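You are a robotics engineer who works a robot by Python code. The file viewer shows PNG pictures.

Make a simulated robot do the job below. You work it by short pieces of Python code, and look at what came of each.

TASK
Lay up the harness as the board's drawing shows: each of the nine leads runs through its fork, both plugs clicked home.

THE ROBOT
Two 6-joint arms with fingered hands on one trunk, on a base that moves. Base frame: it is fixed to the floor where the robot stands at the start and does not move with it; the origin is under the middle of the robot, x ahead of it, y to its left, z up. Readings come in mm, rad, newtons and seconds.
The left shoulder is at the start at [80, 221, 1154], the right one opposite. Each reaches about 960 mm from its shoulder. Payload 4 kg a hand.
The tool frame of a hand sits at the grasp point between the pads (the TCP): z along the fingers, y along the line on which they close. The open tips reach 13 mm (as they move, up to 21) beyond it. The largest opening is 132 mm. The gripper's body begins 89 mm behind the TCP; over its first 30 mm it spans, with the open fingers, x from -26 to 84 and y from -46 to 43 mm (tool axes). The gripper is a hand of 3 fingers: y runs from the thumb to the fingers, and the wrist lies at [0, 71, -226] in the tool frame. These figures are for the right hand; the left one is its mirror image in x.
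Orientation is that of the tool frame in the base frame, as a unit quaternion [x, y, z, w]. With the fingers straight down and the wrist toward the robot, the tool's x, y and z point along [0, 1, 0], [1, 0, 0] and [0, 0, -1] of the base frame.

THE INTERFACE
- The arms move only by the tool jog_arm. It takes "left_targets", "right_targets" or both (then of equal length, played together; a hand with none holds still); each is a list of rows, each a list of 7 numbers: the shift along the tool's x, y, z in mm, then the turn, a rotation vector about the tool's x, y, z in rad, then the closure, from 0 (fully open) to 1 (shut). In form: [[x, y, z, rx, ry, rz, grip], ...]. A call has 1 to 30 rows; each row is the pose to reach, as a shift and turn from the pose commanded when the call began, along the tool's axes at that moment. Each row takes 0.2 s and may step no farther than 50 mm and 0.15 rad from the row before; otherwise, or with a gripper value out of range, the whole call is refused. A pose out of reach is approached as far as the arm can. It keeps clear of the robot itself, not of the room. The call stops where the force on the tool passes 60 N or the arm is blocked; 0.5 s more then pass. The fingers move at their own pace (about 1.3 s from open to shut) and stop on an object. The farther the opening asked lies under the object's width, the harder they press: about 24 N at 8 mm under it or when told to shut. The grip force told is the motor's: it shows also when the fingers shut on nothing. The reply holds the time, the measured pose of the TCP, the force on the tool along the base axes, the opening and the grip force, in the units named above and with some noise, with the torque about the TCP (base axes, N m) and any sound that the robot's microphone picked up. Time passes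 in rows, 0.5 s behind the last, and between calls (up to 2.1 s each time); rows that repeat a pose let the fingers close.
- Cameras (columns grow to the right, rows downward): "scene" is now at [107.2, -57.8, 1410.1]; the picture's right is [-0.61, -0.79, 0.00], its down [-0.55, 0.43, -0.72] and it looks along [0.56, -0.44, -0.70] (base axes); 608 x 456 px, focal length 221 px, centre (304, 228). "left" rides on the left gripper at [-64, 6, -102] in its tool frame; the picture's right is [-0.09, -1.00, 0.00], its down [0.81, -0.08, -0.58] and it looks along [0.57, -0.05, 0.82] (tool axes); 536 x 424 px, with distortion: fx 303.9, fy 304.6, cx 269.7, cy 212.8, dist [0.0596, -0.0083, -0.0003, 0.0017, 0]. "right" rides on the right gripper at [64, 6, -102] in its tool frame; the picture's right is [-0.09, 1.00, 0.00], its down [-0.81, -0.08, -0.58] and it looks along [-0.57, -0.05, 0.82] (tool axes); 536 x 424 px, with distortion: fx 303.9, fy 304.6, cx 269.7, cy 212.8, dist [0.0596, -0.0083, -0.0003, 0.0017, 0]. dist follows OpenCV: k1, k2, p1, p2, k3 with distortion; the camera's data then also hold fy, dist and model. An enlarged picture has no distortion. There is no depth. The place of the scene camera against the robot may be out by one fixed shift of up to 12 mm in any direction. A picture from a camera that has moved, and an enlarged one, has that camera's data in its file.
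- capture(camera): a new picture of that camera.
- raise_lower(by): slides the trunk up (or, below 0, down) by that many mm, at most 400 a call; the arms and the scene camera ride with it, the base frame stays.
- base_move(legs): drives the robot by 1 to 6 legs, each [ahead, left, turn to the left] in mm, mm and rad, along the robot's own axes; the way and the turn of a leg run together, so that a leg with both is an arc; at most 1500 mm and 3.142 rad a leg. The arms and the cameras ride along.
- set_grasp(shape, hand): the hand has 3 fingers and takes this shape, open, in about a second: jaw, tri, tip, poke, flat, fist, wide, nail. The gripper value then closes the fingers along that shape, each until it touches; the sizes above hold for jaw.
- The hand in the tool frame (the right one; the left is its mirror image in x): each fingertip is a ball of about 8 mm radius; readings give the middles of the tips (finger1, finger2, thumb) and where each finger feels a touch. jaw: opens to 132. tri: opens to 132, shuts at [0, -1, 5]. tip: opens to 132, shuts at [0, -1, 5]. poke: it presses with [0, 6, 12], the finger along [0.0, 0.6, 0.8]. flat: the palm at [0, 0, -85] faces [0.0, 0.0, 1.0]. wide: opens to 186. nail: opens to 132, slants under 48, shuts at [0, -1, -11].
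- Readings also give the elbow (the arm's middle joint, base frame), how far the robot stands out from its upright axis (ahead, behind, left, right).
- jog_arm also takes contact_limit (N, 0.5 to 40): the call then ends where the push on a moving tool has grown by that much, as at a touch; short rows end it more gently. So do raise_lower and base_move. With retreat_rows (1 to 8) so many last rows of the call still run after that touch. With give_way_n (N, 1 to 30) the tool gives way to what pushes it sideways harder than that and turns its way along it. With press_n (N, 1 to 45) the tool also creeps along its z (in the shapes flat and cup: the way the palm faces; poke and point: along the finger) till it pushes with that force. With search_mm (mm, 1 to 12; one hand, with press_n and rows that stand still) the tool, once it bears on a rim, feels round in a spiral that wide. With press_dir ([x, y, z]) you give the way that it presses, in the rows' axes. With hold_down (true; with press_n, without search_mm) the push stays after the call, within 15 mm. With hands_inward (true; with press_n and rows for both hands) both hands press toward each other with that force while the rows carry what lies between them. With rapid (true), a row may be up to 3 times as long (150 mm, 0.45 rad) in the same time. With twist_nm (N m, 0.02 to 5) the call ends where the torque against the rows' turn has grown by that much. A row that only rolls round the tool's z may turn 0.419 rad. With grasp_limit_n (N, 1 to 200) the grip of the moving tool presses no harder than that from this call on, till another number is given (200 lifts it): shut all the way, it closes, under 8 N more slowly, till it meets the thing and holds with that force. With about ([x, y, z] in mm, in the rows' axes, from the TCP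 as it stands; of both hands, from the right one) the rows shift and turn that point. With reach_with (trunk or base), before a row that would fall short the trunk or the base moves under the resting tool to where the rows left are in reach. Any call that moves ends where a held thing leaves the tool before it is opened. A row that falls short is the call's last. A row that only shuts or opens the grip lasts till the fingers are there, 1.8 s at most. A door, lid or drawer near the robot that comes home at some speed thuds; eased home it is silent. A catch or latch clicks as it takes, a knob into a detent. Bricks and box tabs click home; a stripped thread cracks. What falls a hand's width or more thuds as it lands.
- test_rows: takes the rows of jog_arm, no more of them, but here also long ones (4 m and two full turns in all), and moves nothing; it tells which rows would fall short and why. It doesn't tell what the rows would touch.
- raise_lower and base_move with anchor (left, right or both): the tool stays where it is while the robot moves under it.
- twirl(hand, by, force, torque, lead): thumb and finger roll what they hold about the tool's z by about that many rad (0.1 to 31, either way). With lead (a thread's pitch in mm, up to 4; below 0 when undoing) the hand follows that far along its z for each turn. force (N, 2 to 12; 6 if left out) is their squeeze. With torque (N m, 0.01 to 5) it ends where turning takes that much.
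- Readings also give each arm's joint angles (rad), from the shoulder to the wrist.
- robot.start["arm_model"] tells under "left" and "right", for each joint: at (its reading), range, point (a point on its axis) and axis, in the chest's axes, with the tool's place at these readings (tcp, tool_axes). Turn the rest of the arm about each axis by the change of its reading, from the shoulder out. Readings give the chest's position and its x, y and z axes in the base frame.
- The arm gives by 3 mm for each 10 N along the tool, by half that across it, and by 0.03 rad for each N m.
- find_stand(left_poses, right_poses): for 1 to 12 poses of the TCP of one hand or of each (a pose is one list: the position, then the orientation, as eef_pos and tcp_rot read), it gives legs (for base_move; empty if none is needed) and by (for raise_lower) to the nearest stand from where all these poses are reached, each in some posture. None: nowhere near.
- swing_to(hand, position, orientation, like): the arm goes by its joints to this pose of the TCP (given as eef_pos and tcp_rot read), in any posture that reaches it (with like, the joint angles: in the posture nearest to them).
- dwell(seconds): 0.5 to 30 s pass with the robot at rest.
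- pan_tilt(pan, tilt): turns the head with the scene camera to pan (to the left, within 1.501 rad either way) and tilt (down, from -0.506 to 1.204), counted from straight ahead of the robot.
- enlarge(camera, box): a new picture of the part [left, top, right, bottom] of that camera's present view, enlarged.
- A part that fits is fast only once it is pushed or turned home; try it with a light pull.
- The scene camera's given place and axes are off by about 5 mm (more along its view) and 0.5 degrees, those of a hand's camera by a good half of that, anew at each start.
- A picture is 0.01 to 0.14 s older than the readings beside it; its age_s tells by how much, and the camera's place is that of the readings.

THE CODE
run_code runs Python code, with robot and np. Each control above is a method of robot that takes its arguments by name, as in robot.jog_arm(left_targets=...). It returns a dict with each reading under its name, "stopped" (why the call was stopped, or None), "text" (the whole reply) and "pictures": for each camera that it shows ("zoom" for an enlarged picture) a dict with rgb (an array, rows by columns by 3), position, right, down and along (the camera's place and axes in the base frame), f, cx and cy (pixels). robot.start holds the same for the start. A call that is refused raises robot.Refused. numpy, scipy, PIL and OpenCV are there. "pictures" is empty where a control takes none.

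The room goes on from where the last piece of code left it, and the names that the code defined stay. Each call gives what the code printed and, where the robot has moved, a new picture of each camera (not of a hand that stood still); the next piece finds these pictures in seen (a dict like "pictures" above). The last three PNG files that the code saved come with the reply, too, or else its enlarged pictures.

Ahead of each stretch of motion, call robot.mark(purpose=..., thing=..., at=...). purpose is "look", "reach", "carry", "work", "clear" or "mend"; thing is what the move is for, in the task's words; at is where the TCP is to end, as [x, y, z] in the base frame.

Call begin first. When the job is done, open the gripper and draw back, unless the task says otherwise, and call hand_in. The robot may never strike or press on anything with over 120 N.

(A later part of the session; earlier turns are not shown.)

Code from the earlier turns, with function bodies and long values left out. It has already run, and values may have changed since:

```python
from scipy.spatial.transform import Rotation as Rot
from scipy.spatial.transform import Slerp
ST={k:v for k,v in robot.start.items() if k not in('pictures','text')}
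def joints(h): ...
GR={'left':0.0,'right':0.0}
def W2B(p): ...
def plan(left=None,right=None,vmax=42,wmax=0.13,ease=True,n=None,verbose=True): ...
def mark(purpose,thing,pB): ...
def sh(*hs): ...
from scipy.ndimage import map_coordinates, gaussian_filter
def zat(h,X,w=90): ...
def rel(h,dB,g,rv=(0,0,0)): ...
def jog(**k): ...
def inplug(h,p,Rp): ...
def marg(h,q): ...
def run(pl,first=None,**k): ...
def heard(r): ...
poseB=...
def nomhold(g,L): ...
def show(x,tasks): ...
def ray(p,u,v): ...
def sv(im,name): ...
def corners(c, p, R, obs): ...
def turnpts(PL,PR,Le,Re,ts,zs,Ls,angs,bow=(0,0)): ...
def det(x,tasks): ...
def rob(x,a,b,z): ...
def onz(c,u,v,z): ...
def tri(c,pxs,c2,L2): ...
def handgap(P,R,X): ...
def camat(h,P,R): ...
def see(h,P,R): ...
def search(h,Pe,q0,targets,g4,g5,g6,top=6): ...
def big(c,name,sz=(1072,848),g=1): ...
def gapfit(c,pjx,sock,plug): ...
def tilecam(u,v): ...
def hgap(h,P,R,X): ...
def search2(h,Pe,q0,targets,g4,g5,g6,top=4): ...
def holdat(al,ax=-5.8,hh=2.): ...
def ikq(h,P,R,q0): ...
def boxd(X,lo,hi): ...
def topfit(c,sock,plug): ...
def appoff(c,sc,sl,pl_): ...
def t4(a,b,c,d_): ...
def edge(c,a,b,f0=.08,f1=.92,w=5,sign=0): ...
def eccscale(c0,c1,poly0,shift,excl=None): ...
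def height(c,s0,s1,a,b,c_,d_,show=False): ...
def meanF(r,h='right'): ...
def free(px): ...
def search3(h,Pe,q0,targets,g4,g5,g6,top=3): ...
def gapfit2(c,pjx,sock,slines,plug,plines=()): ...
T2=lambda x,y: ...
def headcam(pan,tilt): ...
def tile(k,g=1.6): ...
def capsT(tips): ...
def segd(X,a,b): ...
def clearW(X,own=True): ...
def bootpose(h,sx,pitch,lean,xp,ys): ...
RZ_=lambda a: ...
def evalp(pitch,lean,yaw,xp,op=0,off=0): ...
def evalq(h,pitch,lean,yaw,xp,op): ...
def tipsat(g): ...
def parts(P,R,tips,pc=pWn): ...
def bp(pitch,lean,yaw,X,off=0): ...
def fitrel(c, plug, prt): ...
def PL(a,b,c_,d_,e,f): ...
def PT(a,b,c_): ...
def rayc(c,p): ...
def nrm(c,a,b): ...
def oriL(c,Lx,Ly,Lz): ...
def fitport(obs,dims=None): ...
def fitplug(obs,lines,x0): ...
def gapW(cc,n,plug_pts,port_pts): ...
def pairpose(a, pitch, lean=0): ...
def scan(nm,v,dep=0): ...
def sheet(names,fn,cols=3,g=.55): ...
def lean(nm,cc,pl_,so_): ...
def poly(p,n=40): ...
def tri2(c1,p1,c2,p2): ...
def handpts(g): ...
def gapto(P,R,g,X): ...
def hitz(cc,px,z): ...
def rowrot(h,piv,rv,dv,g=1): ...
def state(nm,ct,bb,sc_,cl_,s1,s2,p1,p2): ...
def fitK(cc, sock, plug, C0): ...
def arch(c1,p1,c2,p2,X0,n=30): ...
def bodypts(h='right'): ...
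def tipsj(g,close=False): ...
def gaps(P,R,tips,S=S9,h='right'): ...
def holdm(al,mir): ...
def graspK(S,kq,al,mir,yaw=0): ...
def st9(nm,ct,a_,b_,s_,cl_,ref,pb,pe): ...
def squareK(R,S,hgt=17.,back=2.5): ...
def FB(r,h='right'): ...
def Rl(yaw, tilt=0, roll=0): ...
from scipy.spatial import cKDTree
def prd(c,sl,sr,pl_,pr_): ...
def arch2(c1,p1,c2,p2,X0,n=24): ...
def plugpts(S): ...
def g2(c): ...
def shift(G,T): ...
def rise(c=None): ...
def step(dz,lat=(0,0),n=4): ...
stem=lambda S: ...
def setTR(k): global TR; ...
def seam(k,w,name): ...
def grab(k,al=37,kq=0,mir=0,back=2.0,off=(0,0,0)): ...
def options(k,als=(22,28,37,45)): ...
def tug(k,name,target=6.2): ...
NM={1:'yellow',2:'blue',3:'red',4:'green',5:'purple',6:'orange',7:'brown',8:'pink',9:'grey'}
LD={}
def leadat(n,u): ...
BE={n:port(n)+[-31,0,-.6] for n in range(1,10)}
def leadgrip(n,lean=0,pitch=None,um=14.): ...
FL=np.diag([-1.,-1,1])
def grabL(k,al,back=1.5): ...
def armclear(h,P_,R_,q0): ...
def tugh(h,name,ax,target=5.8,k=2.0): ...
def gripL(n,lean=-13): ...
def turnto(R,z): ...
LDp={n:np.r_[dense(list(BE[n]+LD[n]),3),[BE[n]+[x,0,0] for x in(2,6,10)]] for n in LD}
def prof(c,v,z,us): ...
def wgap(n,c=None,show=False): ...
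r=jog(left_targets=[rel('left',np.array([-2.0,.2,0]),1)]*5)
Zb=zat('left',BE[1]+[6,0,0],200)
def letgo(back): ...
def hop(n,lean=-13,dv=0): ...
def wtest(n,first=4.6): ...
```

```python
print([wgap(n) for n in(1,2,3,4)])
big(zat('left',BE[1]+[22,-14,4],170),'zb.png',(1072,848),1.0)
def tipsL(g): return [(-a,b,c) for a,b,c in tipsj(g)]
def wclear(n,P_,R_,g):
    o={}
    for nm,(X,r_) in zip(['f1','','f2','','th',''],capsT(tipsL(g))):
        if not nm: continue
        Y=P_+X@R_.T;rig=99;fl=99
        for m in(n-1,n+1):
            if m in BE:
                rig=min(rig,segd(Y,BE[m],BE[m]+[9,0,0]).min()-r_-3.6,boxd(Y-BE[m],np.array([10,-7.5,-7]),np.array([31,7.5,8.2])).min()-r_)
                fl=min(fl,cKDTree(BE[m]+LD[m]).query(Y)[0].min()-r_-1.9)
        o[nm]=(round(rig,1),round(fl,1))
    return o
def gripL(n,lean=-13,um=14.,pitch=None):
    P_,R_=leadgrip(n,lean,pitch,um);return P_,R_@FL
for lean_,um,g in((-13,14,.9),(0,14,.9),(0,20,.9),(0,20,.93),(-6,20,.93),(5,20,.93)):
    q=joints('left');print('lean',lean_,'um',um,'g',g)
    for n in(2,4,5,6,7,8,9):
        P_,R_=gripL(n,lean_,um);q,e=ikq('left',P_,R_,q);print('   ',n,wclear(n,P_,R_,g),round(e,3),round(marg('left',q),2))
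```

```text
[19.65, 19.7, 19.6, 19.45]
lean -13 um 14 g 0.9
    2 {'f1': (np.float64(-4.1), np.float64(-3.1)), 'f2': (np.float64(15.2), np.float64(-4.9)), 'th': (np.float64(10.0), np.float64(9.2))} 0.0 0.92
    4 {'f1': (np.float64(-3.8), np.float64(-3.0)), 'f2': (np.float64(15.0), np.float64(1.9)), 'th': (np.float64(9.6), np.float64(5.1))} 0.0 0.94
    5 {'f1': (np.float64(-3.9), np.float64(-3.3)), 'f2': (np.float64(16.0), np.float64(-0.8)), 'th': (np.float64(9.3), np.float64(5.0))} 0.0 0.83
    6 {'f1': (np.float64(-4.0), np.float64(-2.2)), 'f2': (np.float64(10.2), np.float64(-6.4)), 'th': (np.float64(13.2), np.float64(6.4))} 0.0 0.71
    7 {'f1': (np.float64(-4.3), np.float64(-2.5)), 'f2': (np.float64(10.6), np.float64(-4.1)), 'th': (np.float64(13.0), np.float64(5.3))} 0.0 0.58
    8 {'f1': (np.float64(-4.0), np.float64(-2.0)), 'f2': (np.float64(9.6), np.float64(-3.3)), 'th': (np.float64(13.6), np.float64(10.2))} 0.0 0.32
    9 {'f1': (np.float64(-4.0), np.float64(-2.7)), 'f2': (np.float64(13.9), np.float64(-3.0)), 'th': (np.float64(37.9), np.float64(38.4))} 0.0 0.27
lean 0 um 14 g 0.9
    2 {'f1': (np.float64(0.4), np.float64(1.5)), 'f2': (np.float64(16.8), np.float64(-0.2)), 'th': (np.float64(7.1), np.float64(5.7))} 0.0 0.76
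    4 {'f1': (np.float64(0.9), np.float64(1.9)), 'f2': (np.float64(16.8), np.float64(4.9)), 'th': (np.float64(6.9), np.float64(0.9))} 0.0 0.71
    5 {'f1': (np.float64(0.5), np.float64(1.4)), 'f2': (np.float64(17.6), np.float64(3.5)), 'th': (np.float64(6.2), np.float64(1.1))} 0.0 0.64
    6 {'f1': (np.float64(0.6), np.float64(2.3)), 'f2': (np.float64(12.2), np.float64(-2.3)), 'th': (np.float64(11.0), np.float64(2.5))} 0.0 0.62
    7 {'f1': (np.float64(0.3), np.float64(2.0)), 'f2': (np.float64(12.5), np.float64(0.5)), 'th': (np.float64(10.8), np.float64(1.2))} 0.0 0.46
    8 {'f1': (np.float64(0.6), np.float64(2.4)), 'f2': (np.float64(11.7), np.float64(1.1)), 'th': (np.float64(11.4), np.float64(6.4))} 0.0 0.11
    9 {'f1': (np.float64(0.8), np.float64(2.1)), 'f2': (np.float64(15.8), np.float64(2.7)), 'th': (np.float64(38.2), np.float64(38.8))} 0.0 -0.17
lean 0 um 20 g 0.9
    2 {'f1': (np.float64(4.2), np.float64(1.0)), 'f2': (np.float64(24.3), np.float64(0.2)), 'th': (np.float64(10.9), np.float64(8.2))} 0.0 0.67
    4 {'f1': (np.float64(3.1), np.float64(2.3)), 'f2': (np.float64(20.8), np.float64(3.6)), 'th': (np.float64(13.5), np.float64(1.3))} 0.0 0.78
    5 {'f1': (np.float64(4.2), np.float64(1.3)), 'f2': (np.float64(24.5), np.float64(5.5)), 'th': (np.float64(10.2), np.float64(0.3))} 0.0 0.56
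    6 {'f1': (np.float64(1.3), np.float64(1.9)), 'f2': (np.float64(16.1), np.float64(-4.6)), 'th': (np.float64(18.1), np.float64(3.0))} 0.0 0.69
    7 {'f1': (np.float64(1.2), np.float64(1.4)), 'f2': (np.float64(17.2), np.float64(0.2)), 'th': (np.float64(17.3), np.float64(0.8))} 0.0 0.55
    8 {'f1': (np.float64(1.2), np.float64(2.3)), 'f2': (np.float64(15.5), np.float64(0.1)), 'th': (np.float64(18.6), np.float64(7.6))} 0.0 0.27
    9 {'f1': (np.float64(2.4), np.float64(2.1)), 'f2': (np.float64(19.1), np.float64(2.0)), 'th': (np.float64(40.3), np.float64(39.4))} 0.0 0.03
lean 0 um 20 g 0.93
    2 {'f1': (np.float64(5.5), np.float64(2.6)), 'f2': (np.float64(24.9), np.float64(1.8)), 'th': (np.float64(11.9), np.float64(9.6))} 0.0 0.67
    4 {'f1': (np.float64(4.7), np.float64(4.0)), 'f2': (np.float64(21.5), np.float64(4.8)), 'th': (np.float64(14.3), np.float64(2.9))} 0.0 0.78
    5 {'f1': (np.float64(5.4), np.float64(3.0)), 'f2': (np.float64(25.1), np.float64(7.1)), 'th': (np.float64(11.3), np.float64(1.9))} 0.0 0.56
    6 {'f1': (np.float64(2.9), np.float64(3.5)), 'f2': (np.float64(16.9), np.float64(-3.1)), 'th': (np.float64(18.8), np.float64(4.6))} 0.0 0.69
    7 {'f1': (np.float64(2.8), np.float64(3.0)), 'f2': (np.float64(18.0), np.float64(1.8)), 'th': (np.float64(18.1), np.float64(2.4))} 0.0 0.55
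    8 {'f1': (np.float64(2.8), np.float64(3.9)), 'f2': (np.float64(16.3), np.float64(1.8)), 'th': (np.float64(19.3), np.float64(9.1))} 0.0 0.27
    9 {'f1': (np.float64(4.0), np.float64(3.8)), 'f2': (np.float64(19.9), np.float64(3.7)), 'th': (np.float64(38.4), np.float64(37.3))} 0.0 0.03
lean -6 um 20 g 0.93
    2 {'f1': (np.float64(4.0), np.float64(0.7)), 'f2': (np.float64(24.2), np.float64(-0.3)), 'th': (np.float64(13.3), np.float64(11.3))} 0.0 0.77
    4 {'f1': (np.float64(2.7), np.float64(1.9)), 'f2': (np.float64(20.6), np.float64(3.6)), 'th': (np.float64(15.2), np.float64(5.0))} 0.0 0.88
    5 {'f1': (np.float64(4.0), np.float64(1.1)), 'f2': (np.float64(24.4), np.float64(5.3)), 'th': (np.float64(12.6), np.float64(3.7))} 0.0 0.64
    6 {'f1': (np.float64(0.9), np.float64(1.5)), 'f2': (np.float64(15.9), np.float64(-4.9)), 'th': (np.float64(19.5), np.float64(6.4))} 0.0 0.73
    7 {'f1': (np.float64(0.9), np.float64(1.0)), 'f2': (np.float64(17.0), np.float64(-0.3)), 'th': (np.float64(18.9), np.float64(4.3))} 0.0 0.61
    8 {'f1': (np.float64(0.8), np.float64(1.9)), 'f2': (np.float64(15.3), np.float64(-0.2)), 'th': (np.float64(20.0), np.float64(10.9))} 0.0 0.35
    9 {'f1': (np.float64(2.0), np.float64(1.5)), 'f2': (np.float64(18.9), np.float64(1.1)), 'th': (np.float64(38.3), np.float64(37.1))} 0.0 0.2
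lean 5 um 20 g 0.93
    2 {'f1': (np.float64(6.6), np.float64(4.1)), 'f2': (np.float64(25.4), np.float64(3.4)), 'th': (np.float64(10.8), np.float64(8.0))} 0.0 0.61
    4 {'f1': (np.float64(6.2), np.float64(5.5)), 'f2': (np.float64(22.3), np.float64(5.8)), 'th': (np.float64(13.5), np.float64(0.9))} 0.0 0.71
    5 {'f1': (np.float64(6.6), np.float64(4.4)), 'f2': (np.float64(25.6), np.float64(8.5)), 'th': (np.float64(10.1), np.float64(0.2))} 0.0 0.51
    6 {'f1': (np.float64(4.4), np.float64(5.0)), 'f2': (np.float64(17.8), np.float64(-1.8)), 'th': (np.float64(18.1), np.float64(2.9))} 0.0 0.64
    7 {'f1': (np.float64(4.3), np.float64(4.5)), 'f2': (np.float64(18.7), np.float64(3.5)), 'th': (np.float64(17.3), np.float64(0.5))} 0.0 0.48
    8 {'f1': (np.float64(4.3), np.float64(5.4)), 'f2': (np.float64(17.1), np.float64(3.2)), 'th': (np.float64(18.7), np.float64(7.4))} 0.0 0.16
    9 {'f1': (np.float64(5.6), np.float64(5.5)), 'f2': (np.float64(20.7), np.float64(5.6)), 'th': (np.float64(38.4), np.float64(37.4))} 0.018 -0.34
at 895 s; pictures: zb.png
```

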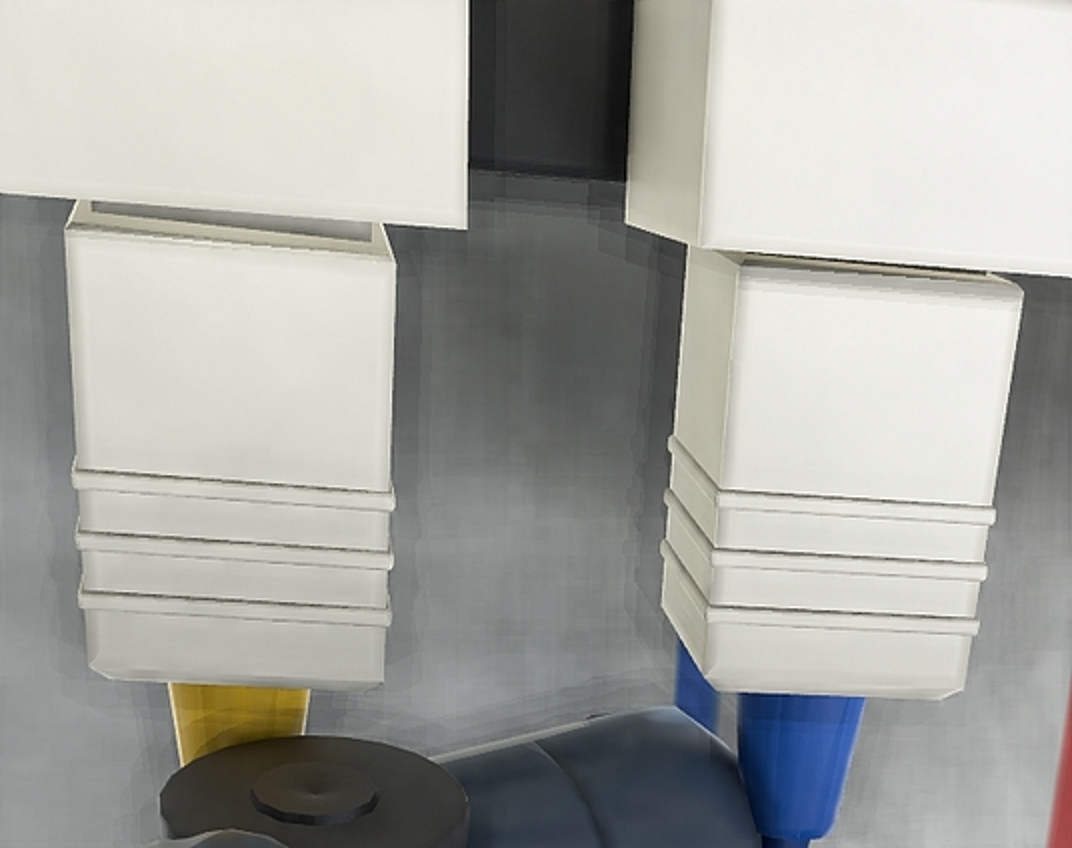

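```python
mark('clear',"blue lead at port 2",poseB('left')[0]+[0,0,20])
r=jog(left_targets=[rel('left',[2.3,-.4,.5],1),rel('left',[4,-1,1],1),rel('left',[3.5,-2.2,1.8],.945)])
P0,R0=poseB('left');print(P0.round(1),W2B(ST['left_contact_force']).round(1))
def pokepose(n,back,hz=11.3,lean=-4,pitch=-3):
    R_=gripL(n,lean,14.,pitch)[1];x=R_[:,0];R_=RZ_(-np.arctan2(-x[1],-x[0]))@R_
    return BE[n]+[10-6.9-back,0,hz+.6]-R_@np.array([-12,5.5,5.5]),R_
Pp,Rp_=pokepose(1,7);print(Pp,Rp_.round(2))
for n in(1,2):
    P_,R_=pokepose(n,0);tl=[(-12,5.5,5.5),(12,5.5,5.5),(0,-6,4.5)]
    for nm,(X,r_) in zip(['f1','f1n','f2','f2n','th','thn'],capsT(tl)):
        Y=P_+X@R_.T;print(n,nm,[round(float(cKDTree(LDp[m]-LDp[m][0]+BE[m]).query(Y)[0].min()-r_-1.9),1) for m in(1,2,3)],end=' ')
    print()
```

```text
['stops so far: 2']
[ 811.2 -526.   903.4] [-0.7  0.9  0.5]
[ 809.724 -497.803  917.79 ] [[-1.   -0.   -0.05]
 [-0.    1.   -0.07]
 [ 0.05 -0.07 -1.  ]]
1 f1 [1.6, 23.8, 54.7] 1 f1n [0.3, 29.9, 61.7] 1 f2 [3.5, 24.6, 57.3] 1 f2n [2.1, 30.1, 64.3] 1 th [8.4, 14.3, 40.9] 1 thn [12.2, 15.8, 48.1] 
2 f1 [20.0, 1.6, 23.8] 2 f1n [28.2, 0.3, 29.9] 2 f2 [22.0, 4.5, 28.2] 2 f2n [29.5, 3.4, 34.2] 2 th [35.9, 8.2, 15.3] 2 thn [43.3, 12.0, 17.2]
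at 897 s; pictures: scene, left
```

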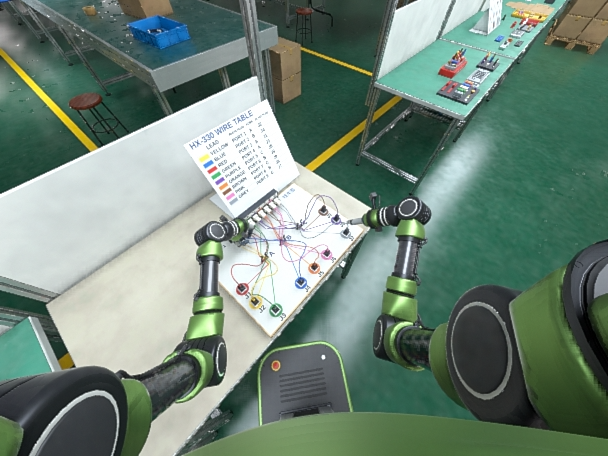

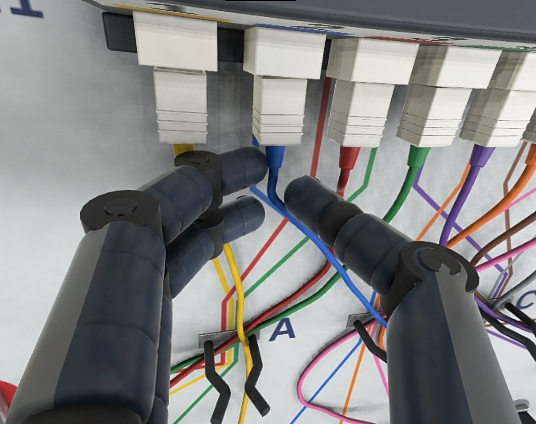

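```python
def pokepose(n,back,hz=11.3,lean=-4,pitch=-3):
    R_=gripL(n,lean,14.,pitch)[1];x=R_[:,0];R_=RZ_(-np.arctan2(-x[1],-x[0]))@R_
    return BE[n]+[10-6.9-back,0,hz+.6]-R_@np.array([-12,11.8,5.3]),R_
Pp,Rp_=pokepose(1,5,9.6);sl=Slerp([0,1],Rot.from_matrix([R0,Rp_]));up0=-R0[:,2]
mark('mend',"yellow lead's white plug in port 1",Pp)
pl=plan(left=[(P0+up0*14+[0,-1.5,0],R0,.945),(P0+up0*24+[-1,4,0],sl(.5).as_matrix(),.945),(Pp+[-1,-3,7],Rp_,.945),(Pp,Rp_,.945)],vmax=14)
r=run(pl);print(poseB('left')[0]-Pp,W2B(ST['left_contact_force']).round(1));inplug('left',BE[1]+[10,0,.6],np.eye(3))
big(zat('left',BE[1]+[15,-14,4],200),'zb.png',(1072,848),1.0)
```

```text
left rows 5 ikerr 0.000 marg 0.70 dq 0.13 low 103 qend [ 0.05  0.23  1.5   0.64 -1.29  2.2 ]
armgap 326
['stops so far: 2']
[-0.141  0.764 -0.53 ] [ 1.3 -0.3  0.7]
left tips [[-12.3, 0.5, 9.4], [-36.1, 1.1, 10.2], [-23.5, -23.4, 12.9]] touch []
at 898 s; pictures: scene, left, zb.png
```

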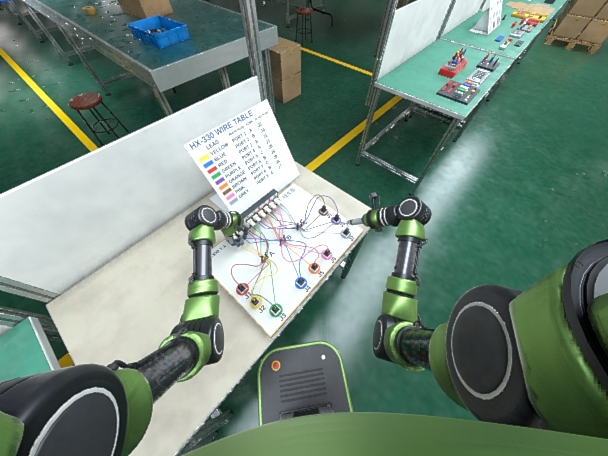

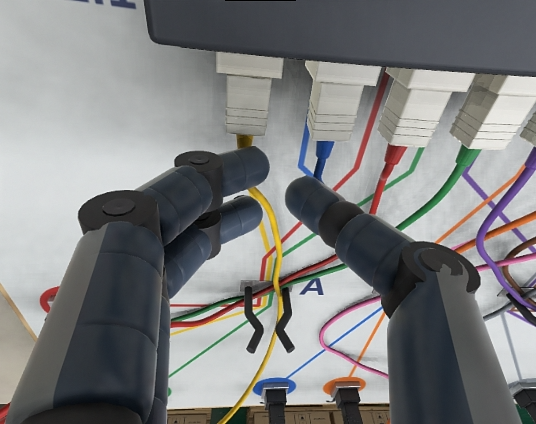

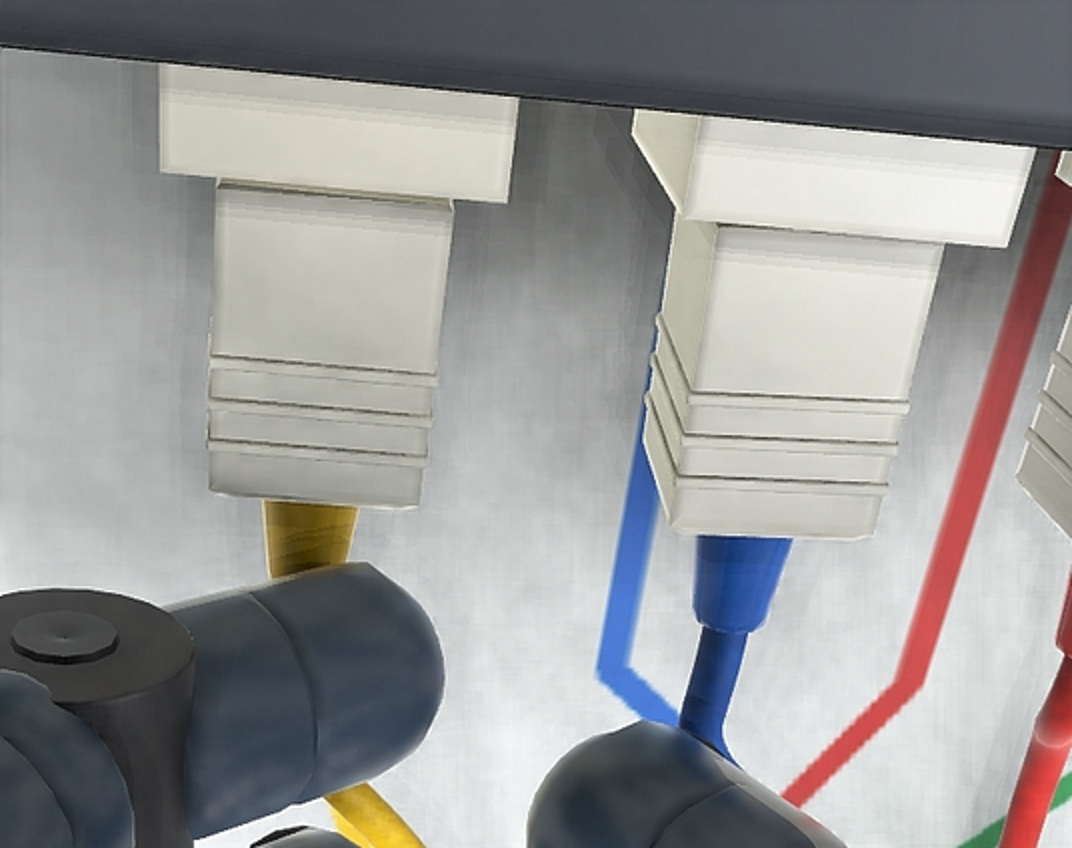

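```python
mark('work',"yellow lead's white plug in port 1",poseB('left')[0]+[7,0,1])
r=jog(left_targets=[rel('left',[x,0,z],.945) for x,z in((3,0),(6,0),(8.5,.4),(11,.9),(13.5,1.3),(15.5,1.6),(15.5,1.6))],contact_limit=12)
print(r['stopped'],W2B(ST['left_contact_force']).round(1),heard(r));inplug('left',BE[1]+[10,0,.6],np.eye(3))
big(zat('left',BE[1]+[15,-14,4],200),'zb.png',(1072,848),1.0)
```

```text
['stops so far: 2', "stopped in row 7 (left hand): the force on the tool changed by as much as was asked; the commanded pose now lies on the row's line, as far along as the tool got"]
stopped in row 7 (left hand): the force on the tool changed by as much as was asked; the commanded pose now lies on the row's line, as far along as the tool got [-3.8 -0.6  3.3] []
left tips [[-4.9, -0.2, 12.9], [-28.7, 0.4, 13.9], [-16.0, -24.1, 16.4]] touch [[0.7, -0.1, 7.6], None, None]
at 900 s; pictures: scene, left, zb.png
```

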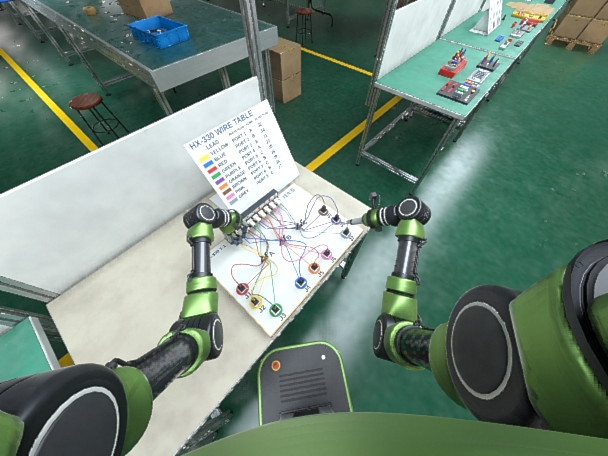

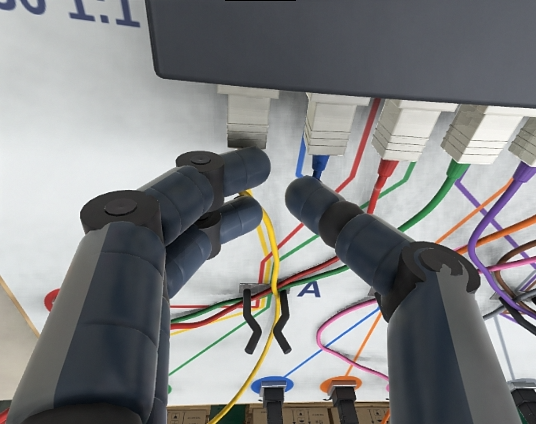

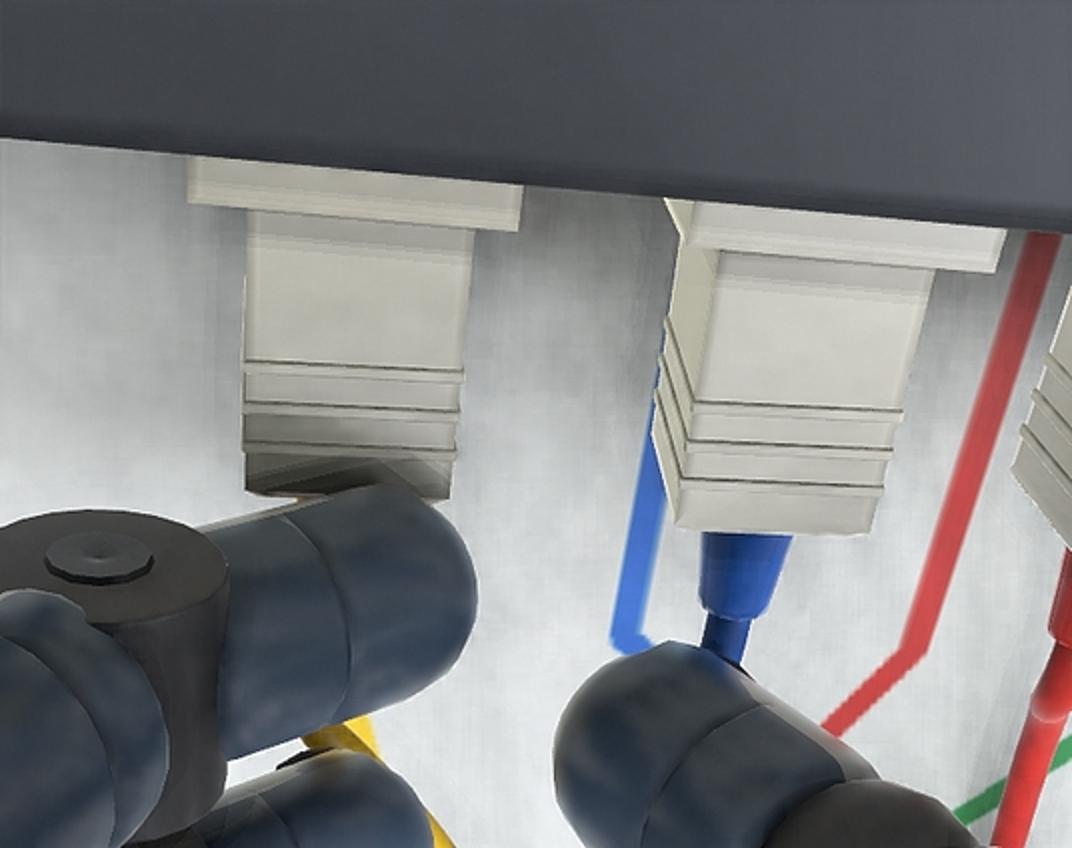

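```python
P0,R0=poseB('left');Pn,Rn=gripL(4,0,20.);sl=Slerp([0,1],Rot.from_matrix([R0,Rn]))
mark('reach',"green lead at port 4",Pn)
pl=plan(left=[(P0+[-7,0,4],R0,.945),(P0+[-11,-22,9],sl(.3).as_matrix(),.93),(Pn+[0,22,27],sl(.85).as_matrix(),.93),(Pn-Rn[:,2]*20,Rn,.93)],vmax=24)
r=run(pl);print(poseB('left')[0])
big(zat('left',BE[1]+[25,-16,6],130),'za.png',(1072,848),1.0)
ZW=zat('left',BE[4]+[4,-10,0],260);big(ZW,'zw.png',(1072,848),.9)
```

```text
left rows 6 ikerr 0.000 marg 0.69 dq 0.08 low 113 qend [-0.2   0.27  1.44  0.35 -1.07  2.24]
armgap 320
['stops so far: 2']
[ 799.762 -589.273  917.9  ]
at 902 s; pictures: scene, left, za.png, zw.png
```

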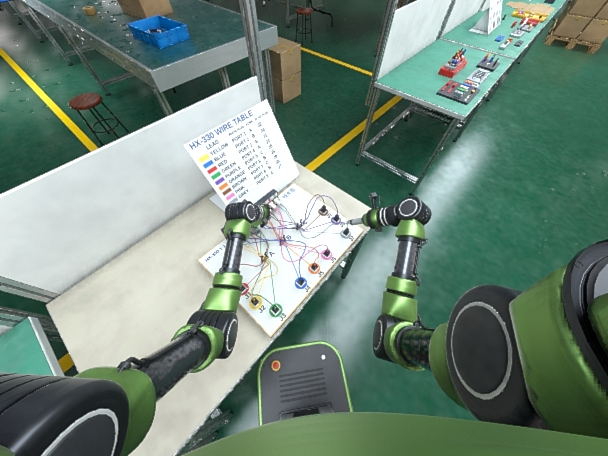

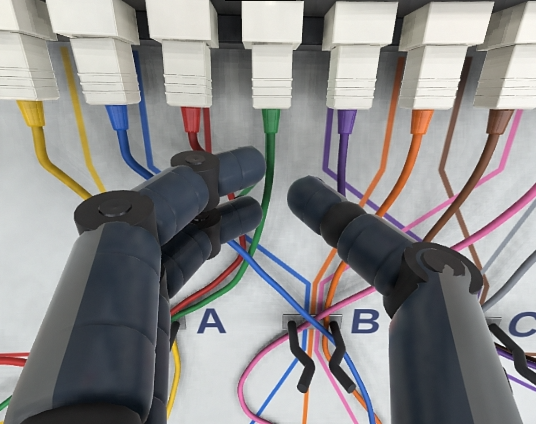

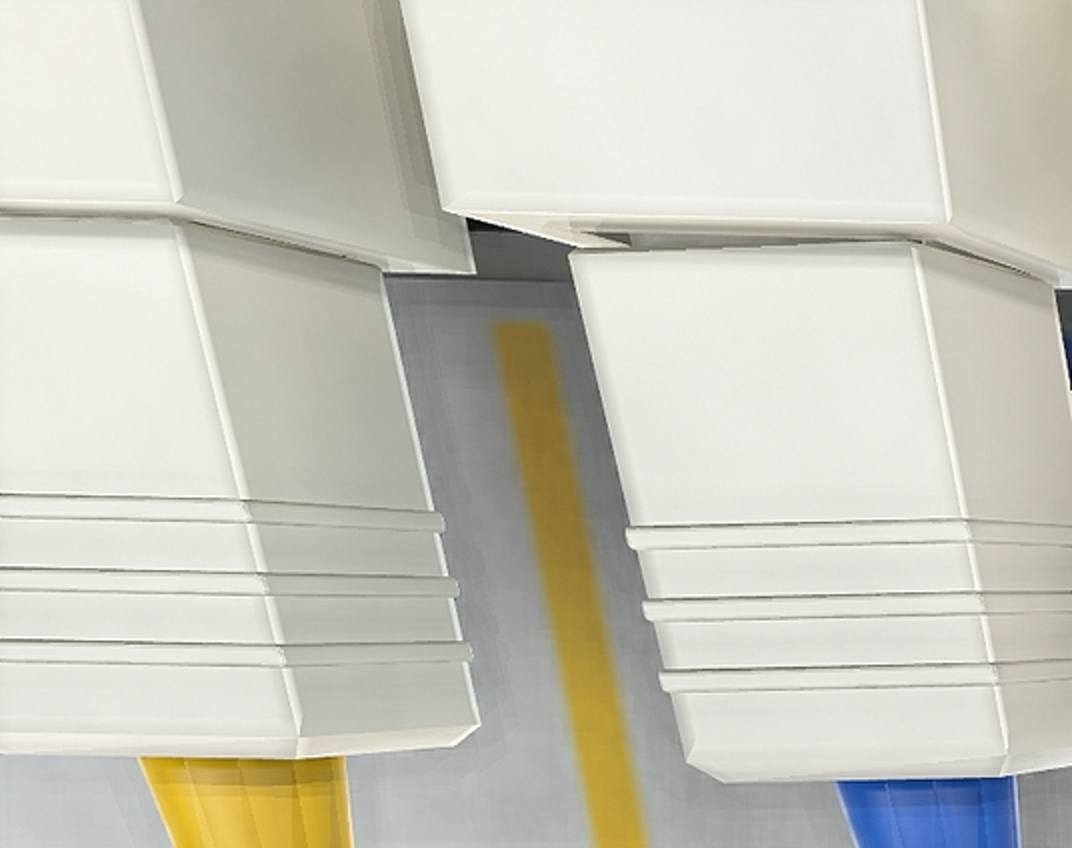

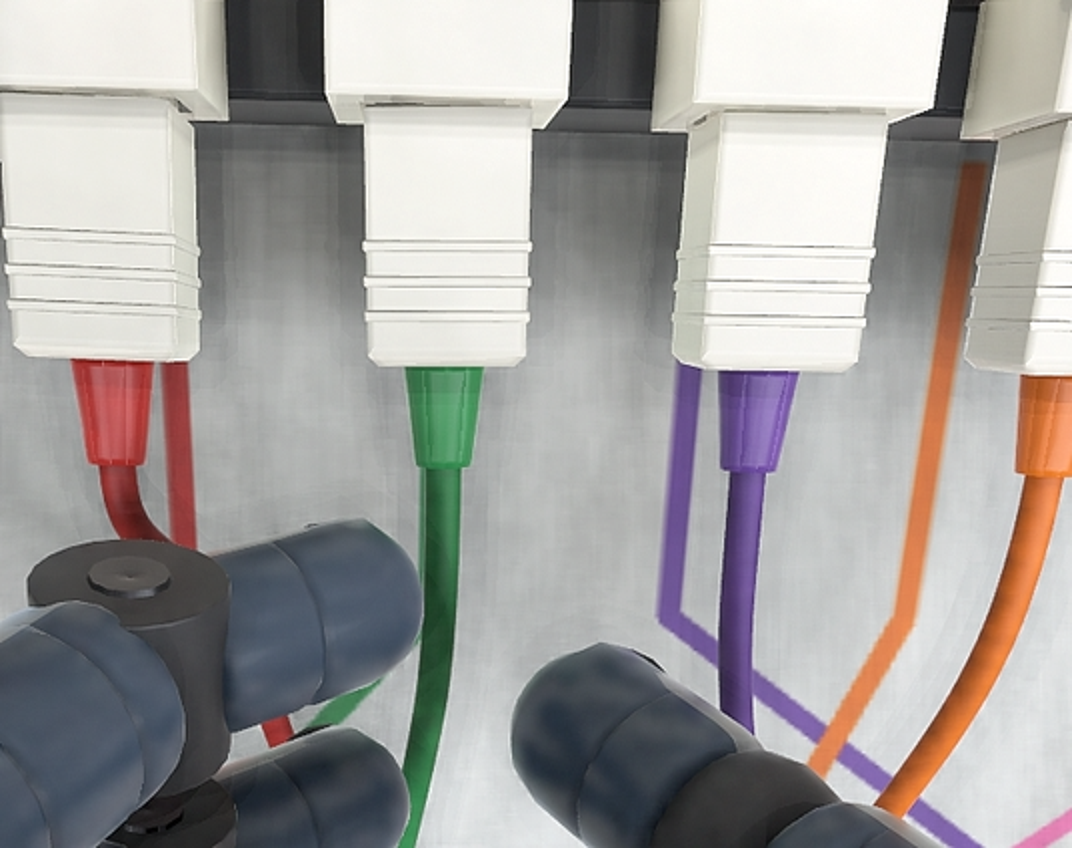

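```python
def leadfix(n,c,pxs):
    o=[]
    for px in pxs:
        X=hitz(c,px,899.)
        for _ in range(3): X=hitz(c,px,BE[n][2]+leadat(n,BE[n][0]-X[0])[2])
        u=BE[n][0]-X[0];o.append((u,X[1]-BE[n][1]-leadat(n,u)[1]))
    print(n,np.round(o,1).tolist());return np.array(o)
leadfix(4,ZW,[(443,468),(440,600),(432,720),(410,830)]);leadfix(5,ZW,[(747,473),(740,580),(737,700)]);leadfix(6,ZW,[(1043,478),(1020,580),(970,695),(900,795)])
print(hitz(ZW,(337,95),910.6),hitz(ZW,(568,100),910.6))
def portedge(c,n):
    u0=BE[n][0]+31;us=np.arange(u0-4,u0+4,.05);G=c['rgb'].astype(float).mean(2)
    return us
def wgap(n,c=None):
    # middle rib of the plug against the far edge of the header's foot, which is fixed
    c=c or zat('left',BE[n]+[22,0,8],170);v=BE[n][1];u0=BE[n][0]+31
    us=np.arange(u0-27,u0-8,.05);p=prof(c,v,907.6,us);p=gaussian_filter(p,1.5)-gaussian_filter(p,14)
    k=50;s=p[:-2*k]+p[k:-k]+p[2*k:];return round(float(u0-us[k:-k][s.argmin()]),2)
print([wgap(n) for n in(2,3,4,5,6)])
```

```text
4 [[1.5, 0.3], [15.8, 1.3], [30.9, 0.1], [47.3, -1.0]]
5 [[1.5, 0.3], [12.8, -0.1], [26.8, -0.8]]
6 [[1.5, 1.0], [12.2, 0.7], [26.2, -1.0], [40.4, -1.5]]
[ 855.756 -578.57   910.6  ] [ 855.735 -598.452  910.6  ]
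[19.9, 19.55, 19.6, 19.35, 19.3]
at 902 s; pictures: 2123_zoom.png, 2125_zoom.png, 2127_zoom.png
```

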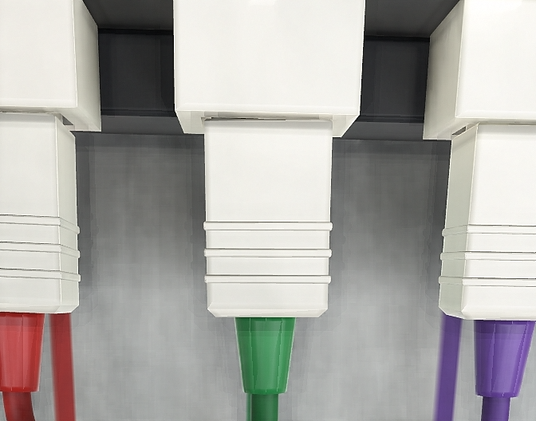

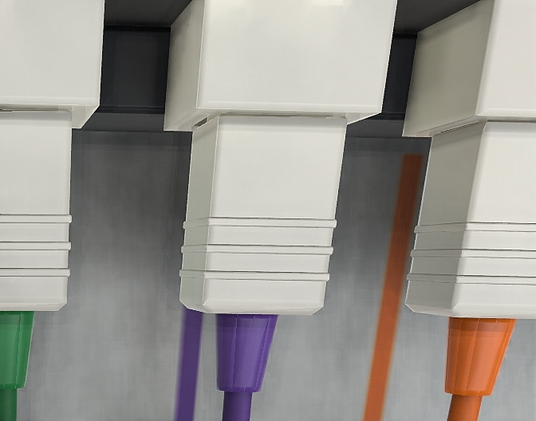

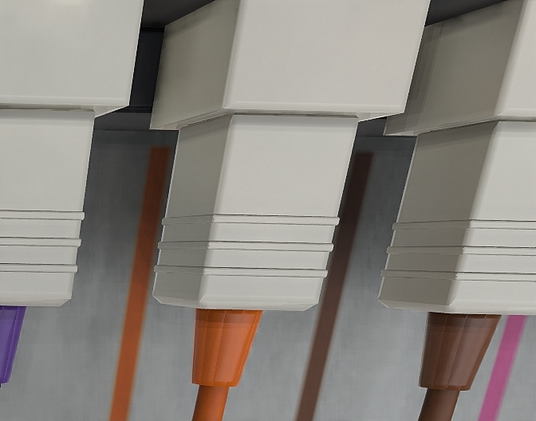

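```python
print(poseB('left'))
```

```text
(array([ 799.762, -589.273,  917.9  ]), array([[-0.968,  0.077,  0.24 ],
       [ 0.075,  0.997, -0.019],
       [-0.241, -0.001, -0.971]]))
at 902 s; pictures: none, as the robot has not moved
```

```python
Pn,Rn=gripL(4,0,20.);print(Pn,Rn.round(3),GR)
for n in range(4,10):
    for lean in (0,-3,-6):
        P_,R_=gripL(n,lean,20.);print(n,lean,P_.round(1),wclear(n,P_,R_,.93),wclear(n,P_,R_,1.0))
c=zat('left',BE[5]+[0,0,0],420);big(c,'za.png')
c=zat('scene',BE[5]+[0,0,0],110);big(c,'zb.png',(1064,798))
```

```text
[ 803.832 -589.255  900.04 ] [[-0.969  0.076  0.237]
 [ 0.074  0.997 -0.018]
 [-0.238  0.    -0.971]] {'left': 0.93, 'right': 0.2}
4 0 [ 803.8 -589.3  900. ] {'f1': (np.float64(4.7), np.float64(4.0)), 'f2': (np.float64(21.5), np.float64(4.8)), 'th': (np.float64(14.3), np.float64(2.9))} {'f1': (np.float64(8.4), np.float64(7.9)), 'f2': (np.float64(23.5), np.float64(7.8)), 'th': (np.float64(16.4), np.float64(6.6))}
4 -3 [ 803.8 -589.   900. ] {'f1': (np.float64(3.7), np.float64(3.0)), 'f2': (np.float64(21.1), np.float64(4.2)), 'th': (np.float64(14.8), np.float64(4.0))} {'f1': (np.float64(7.4), np.float64(6.9)), 'f2': (np.float64(23.0), np.float64(7.3)), 'th': (np.float64(16.9), np.float64(7.7))}
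4 -6 [ 803.9 -588.8  900. ] {'f1': (np.float64(2.7), np.float64(1.9)), 'f2': (np.float64(20.6), np.float64(3.6)), 'th': (np.float64(15.2), np.float64(5.0))} {'f1': (np.float64(6.4), np.float64(5.9)), 'f2': (np.float64(22.5), np.float64(6.8)), 'th': (np.float64(17.5), np.float64(8.7))}
5 0 [ 804.1 -621.5  902.2] {'f1': (np.float64(5.4), np.float64(3.0)), 'f2': (np.float64(25.1), np.float64(7.1)), 'th': (np.float64(11.3), np.float64(1.9))} {'f1': (np.float64(8.6), np.float64(6.8)), 'f2': (np.float64(26.6), np.float64(10.9)), 'th': (np.float64(13.9), np.float64(5.5))}
5 -3 [ 804.1 -621.2  902.2] {'f1': (np.float64(4.7), np.float64(2.0)), 'f2': (np.float64(24.7), np.float64(6.2)), 'th': (np.float64(12.0), np.float64(2.8))} {'f1': (np.float64(7.8), np.float64(5.9)), 'f2': (np.float64(26.2), np.float64(10.0)), 'th': (np.float64(14.6), np.float64(6.4))}
5 -6 [ 804.1 -621.   902.2] {'f1': (np.float64(4.0), np.float64(1.1)), 'f2': (np.float64(24.4), np.float64(5.3)), 'th': (np.float64(12.6), np.float64(3.7))} {'f1': (np.float64(7.0), np.float64(5.0)), 'f2': (np.float64(25.8), np.float64(9.1)), 'th': (np.float64(15.4), np.float64(7.2))}
6 0 [ 803.6 -649.8  901.4] {'f1': (np.float64(2.9), np.float64(3.5)), 'f2': (np.float64(16.9), np.float64(-3.1)), 'th': (np.float64(18.8), np.float64(4.6))} {'f1': (np.float64(6.8), np.float64(7.2)), 'f2': (np.float64(19.1), np.float64(0.4)), 'th': (np.float64(20.7), np.float64(8.3))}
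6 -3 [ 803.6 -649.6  901.4] {'f1': (np.float64(1.9), np.float64(2.5)), 'f2': (np.float64(16.4), np.float64(-4.0)), 'th': (np.float64(19.1), np.float64(5.5))} {'f1': (np.float64(5.8), np.float64(6.3)), 'f2': (np.float64(18.5), np.float64(-0.4)), 'th': (np.float64(21.1), np.float64(9.2))}
6 -6 [ 803.7 -649.4  901.4] {'f1': (np.float64(0.9), np.float64(1.5)), 'f2': (np.float64(15.9), np.float64(-4.9)), 'th': (np.float64(19.5), np.float64(6.4))} {'f1': (np.float64(4.8), np.float64(5.3)), 'f2': (np.float64(18.0), np.float64(-1.3)), 'th': (np.float64(21.5), np.float64(10.1))}
7 0 [ 803.4 -681.9  901.3] {'f1': (np.float64(2.8), np.float64(3.0)), 'f2': (np.float64(18.0), np.float64(1.8)), 'th': (np.float64(18.1), np.float64(2.4))} {'f1': (np.float64(6.7), np.float64(6.8)), 'f2': (np.float64(20.0), np.float64(5.8)), 'th': (np.float64(20.1), np.float64(6.1))}
7 -3 [ 803.4 -681.7  901.3] {'f1': (np.float64(1.9), np.float64(2.0)), 'f2': (np.float64(17.5), np.float64(0.8)), 'th': (np.float64(18.5), np.float64(3.4))} {'f1': (np.float64(5.8), np.float64(5.9)), 'f2': (np.float64(19.5), np.float64(4.8)), 'th': (np.float64(20.6), np.float64(7.0))}
7 -6 [ 803.5 -681.4  901.3] {'f1': (np.float64(0.9), np.float64(1.0)), 'f2': (np.float64(17.0), np.float64(-0.3)), 'th': (np.float64(18.9), np.float64(4.3))} {'f1': (np.float64(4.8), np.float64(4.8)), 'f2': (np.float64(18.9), np.float64(3.7)), 'th': (np.float64(21.0), np.float64(8.0))}
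8 0 [ 803.6 -713.2  902.9] {'f1': (np.float64(2.8), np.float64(3.9)), 'f2': (np.float64(16.3), np.float64(1.8)), 'th': (np.float64(19.3), np.float64(9.1))} {'f1': (np.float64(6.7), np.float64(7.7)), 'f2': (np.float64(18.5), np.float64(5.6)), 'th': (np.float64(21.1), np.float64(12.8))}
8 -3 [ 803.6 -713.   903. ] {'f1': (np.float64(1.9), np.float64(2.9)), 'f2': (np.float64(15.8), np.float64(0.8)), 'th': (np.float64(19.7), np.float64(10.1))} {'f1': (np.float64(5.8), np.float64(6.8)), 'f2': (np.float64(17.9), np.float64(4.7)), 'th': (np.float64(21.6), np.float64(13.7))}
8 -6 [ 803.7 -712.8  903. ] {'f1': (np.float64(0.8), np.float64(1.9)), 'f2': (np.float64(15.3), np.float64(-0.2)), 'th': (np.float64(20.0), np.float64(10.9))} {'f1': (np.float64(4.8), np.float64(5.8)), 'f2': (np.float64(17.4), np.float64(3.8)), 'th': (np.float64(22.0), np.float64(14.6))}
9 0 [ 803.1 -748.3  900.2] {'f1': (np.float64(4.0), np.float64(3.8)), 'f2': (np.float64(19.9), np.float64(3.7)), 'th': (np.float64(38.4), np.float64(37.3))} {'f1': (np.float64(7.8), np.float64(7.7)), 'f2': (np.float64(22.0), np.float64(7.7)), 'th': (np.float64(33.9), np.float64(32.6))}
9 -3 [ 803.2 -748.1  900.2] {'f1': (np.float64(3.1), np.float64(2.7)), 'f2': (np.float64(19.4), np.float64(2.4)), 'th': (np.float64(38.4), np.float64(37.2))} {'f1': (np.float64(6.9), np.float64(6.6)), 'f2': (np.float64(21.4), np.float64(6.6)), 'th': (np.float64(33.9), np.float64(32.5))}
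9 -6 [ 803.2 -747.9  900.2] {'f1': (np.float64(2.0), np.float64(1.5)), 'f2': (np.float64(18.9), np.float64(1.1)), 'th': (np.float64(38.3), np.float64(37.1))} {'f1': (np.float64(5.8), np.float64(5.5)), 'f2': (np.float64(20.9), np.float64(5.3)), 'th': (np.float64(33.9), np.float64(32.4))}
at 902 s; pictures: za.png, zb.png
```

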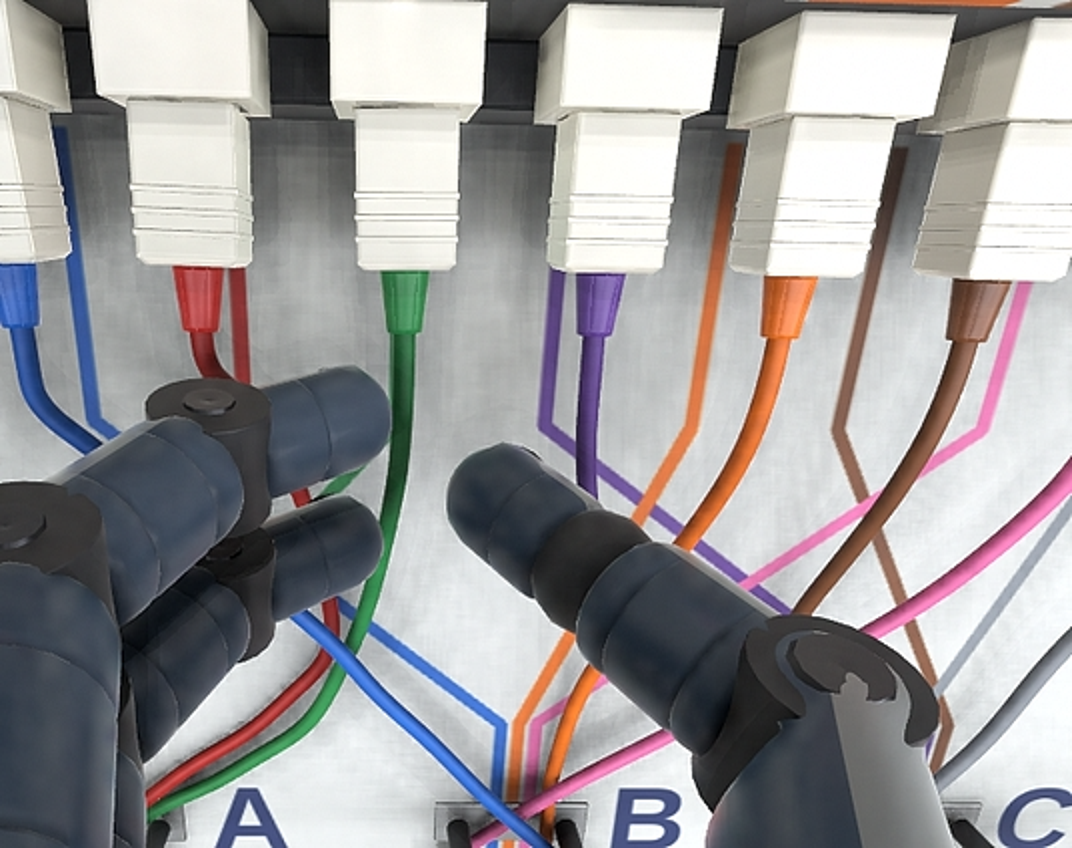

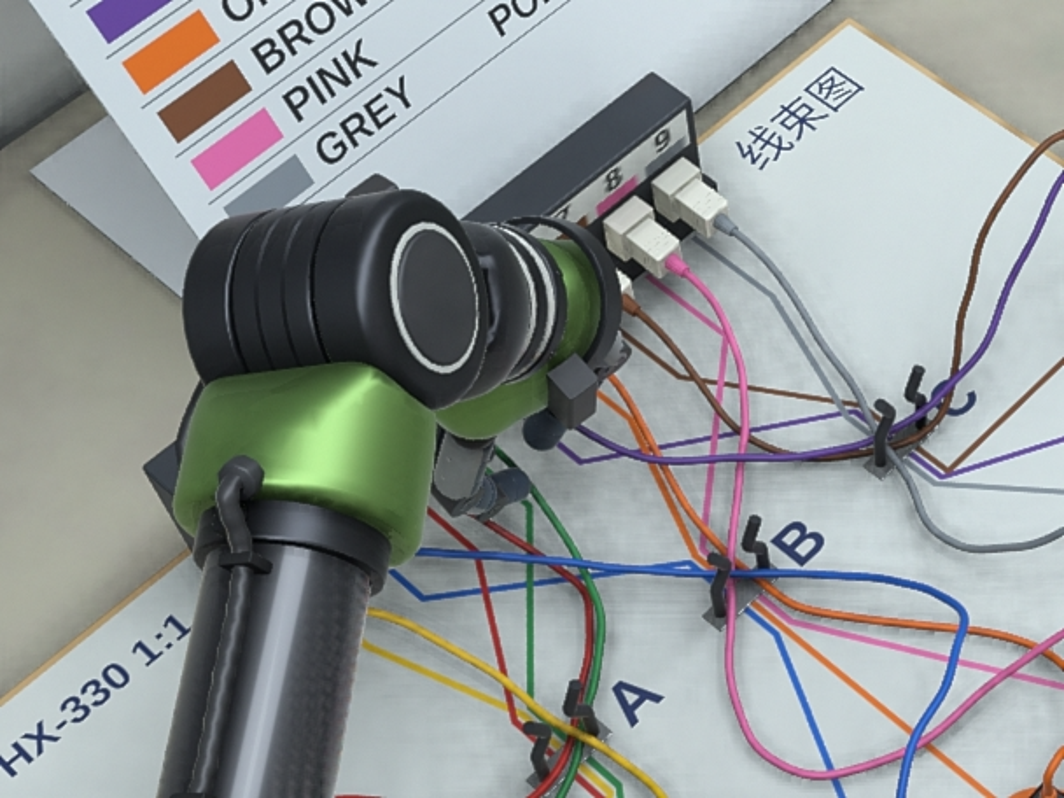

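```python
def hop(n,lean=0,dv=0,g=.93,um=20.):
    P0,R0=poseB('left');Pn,Rn=gripL(n,lean,um);Pn=Pn+[0,dv,0];up0=-R0[:,2];upn=-Rn[:,2];sl=Slerp([0,1],Rot.from_matrix([R0,Rn]))
    mark('reach',NM[n]+' lead at port %d'%n,Pn)
    pl=plan(left=[(P0+up0*17,R0,g),((P0+Pn)/2+(up0+upn)/2*26,sl(.5).as_matrix(),g),(Pn+upn*17,Rn,g),(Pn,Rn,g)],vmax=17,verbose=False)
    r=run(pl);print('at',(poseB('left')[0]-Pn).round(1),W2B(ST['left_contact_force']).round(1));return r
def letgo(back,g=.93):
    r=jog(left_targets=[rel('left',[back*.55,-.3,0],1),rel('left',[back,-.6,0],1),rel('left',[back,-.6,0],g)]);return r
Pn,Rn=gripL(4,0,20.)
mark('reach','green lead at port 4',Pn)
r=run(plan(left=[(Pn,Rn,.93)],vmax=9));sh('left')
tot=wtest(4,5.0);print(tot);sh('left')
```

```text
left rows 4 ikerr 0.000 marg 0.76 dq 0.03 low 94 qend [-0.2   0.28  1.38  0.37 -1.02  2.22]
armgap 320
['stops so far: 2']
t 902.8 left [ 803.5 -589.5  899.9] F [ 0.8 -1.1  0.1] w 9.9 gf 0.1 tips [[-11.8, 12.4, 5.4], [12.1, 12.1, 5.4], [-0.1, -13.7, 4.0]] []
['stops so far: 2']
left tips [[-7.9, 6.5, -1.8], [-31.5, 5.5, -8.2], [-21.0, -6.1, -3.4]] touch []
['stops so far: 2']
4 f0 [-0.1  2.6  1.5] pull [4.9 1.2 0.7] [6.2 1.1 0.7] gap 19.7 20.7 []
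5.063058476838882
t 905.6 left [ 801.6 -589.4  900.5] F [6.2 1.1 0.7] w 0.0 gf 14.0 tips [[-12.3, 6.4, 5.4], [11.9, 3.7, 4.9], [-0.1, -7.1, 4.1]] []
at 906 s; pictures: scene, left, zb.png
```

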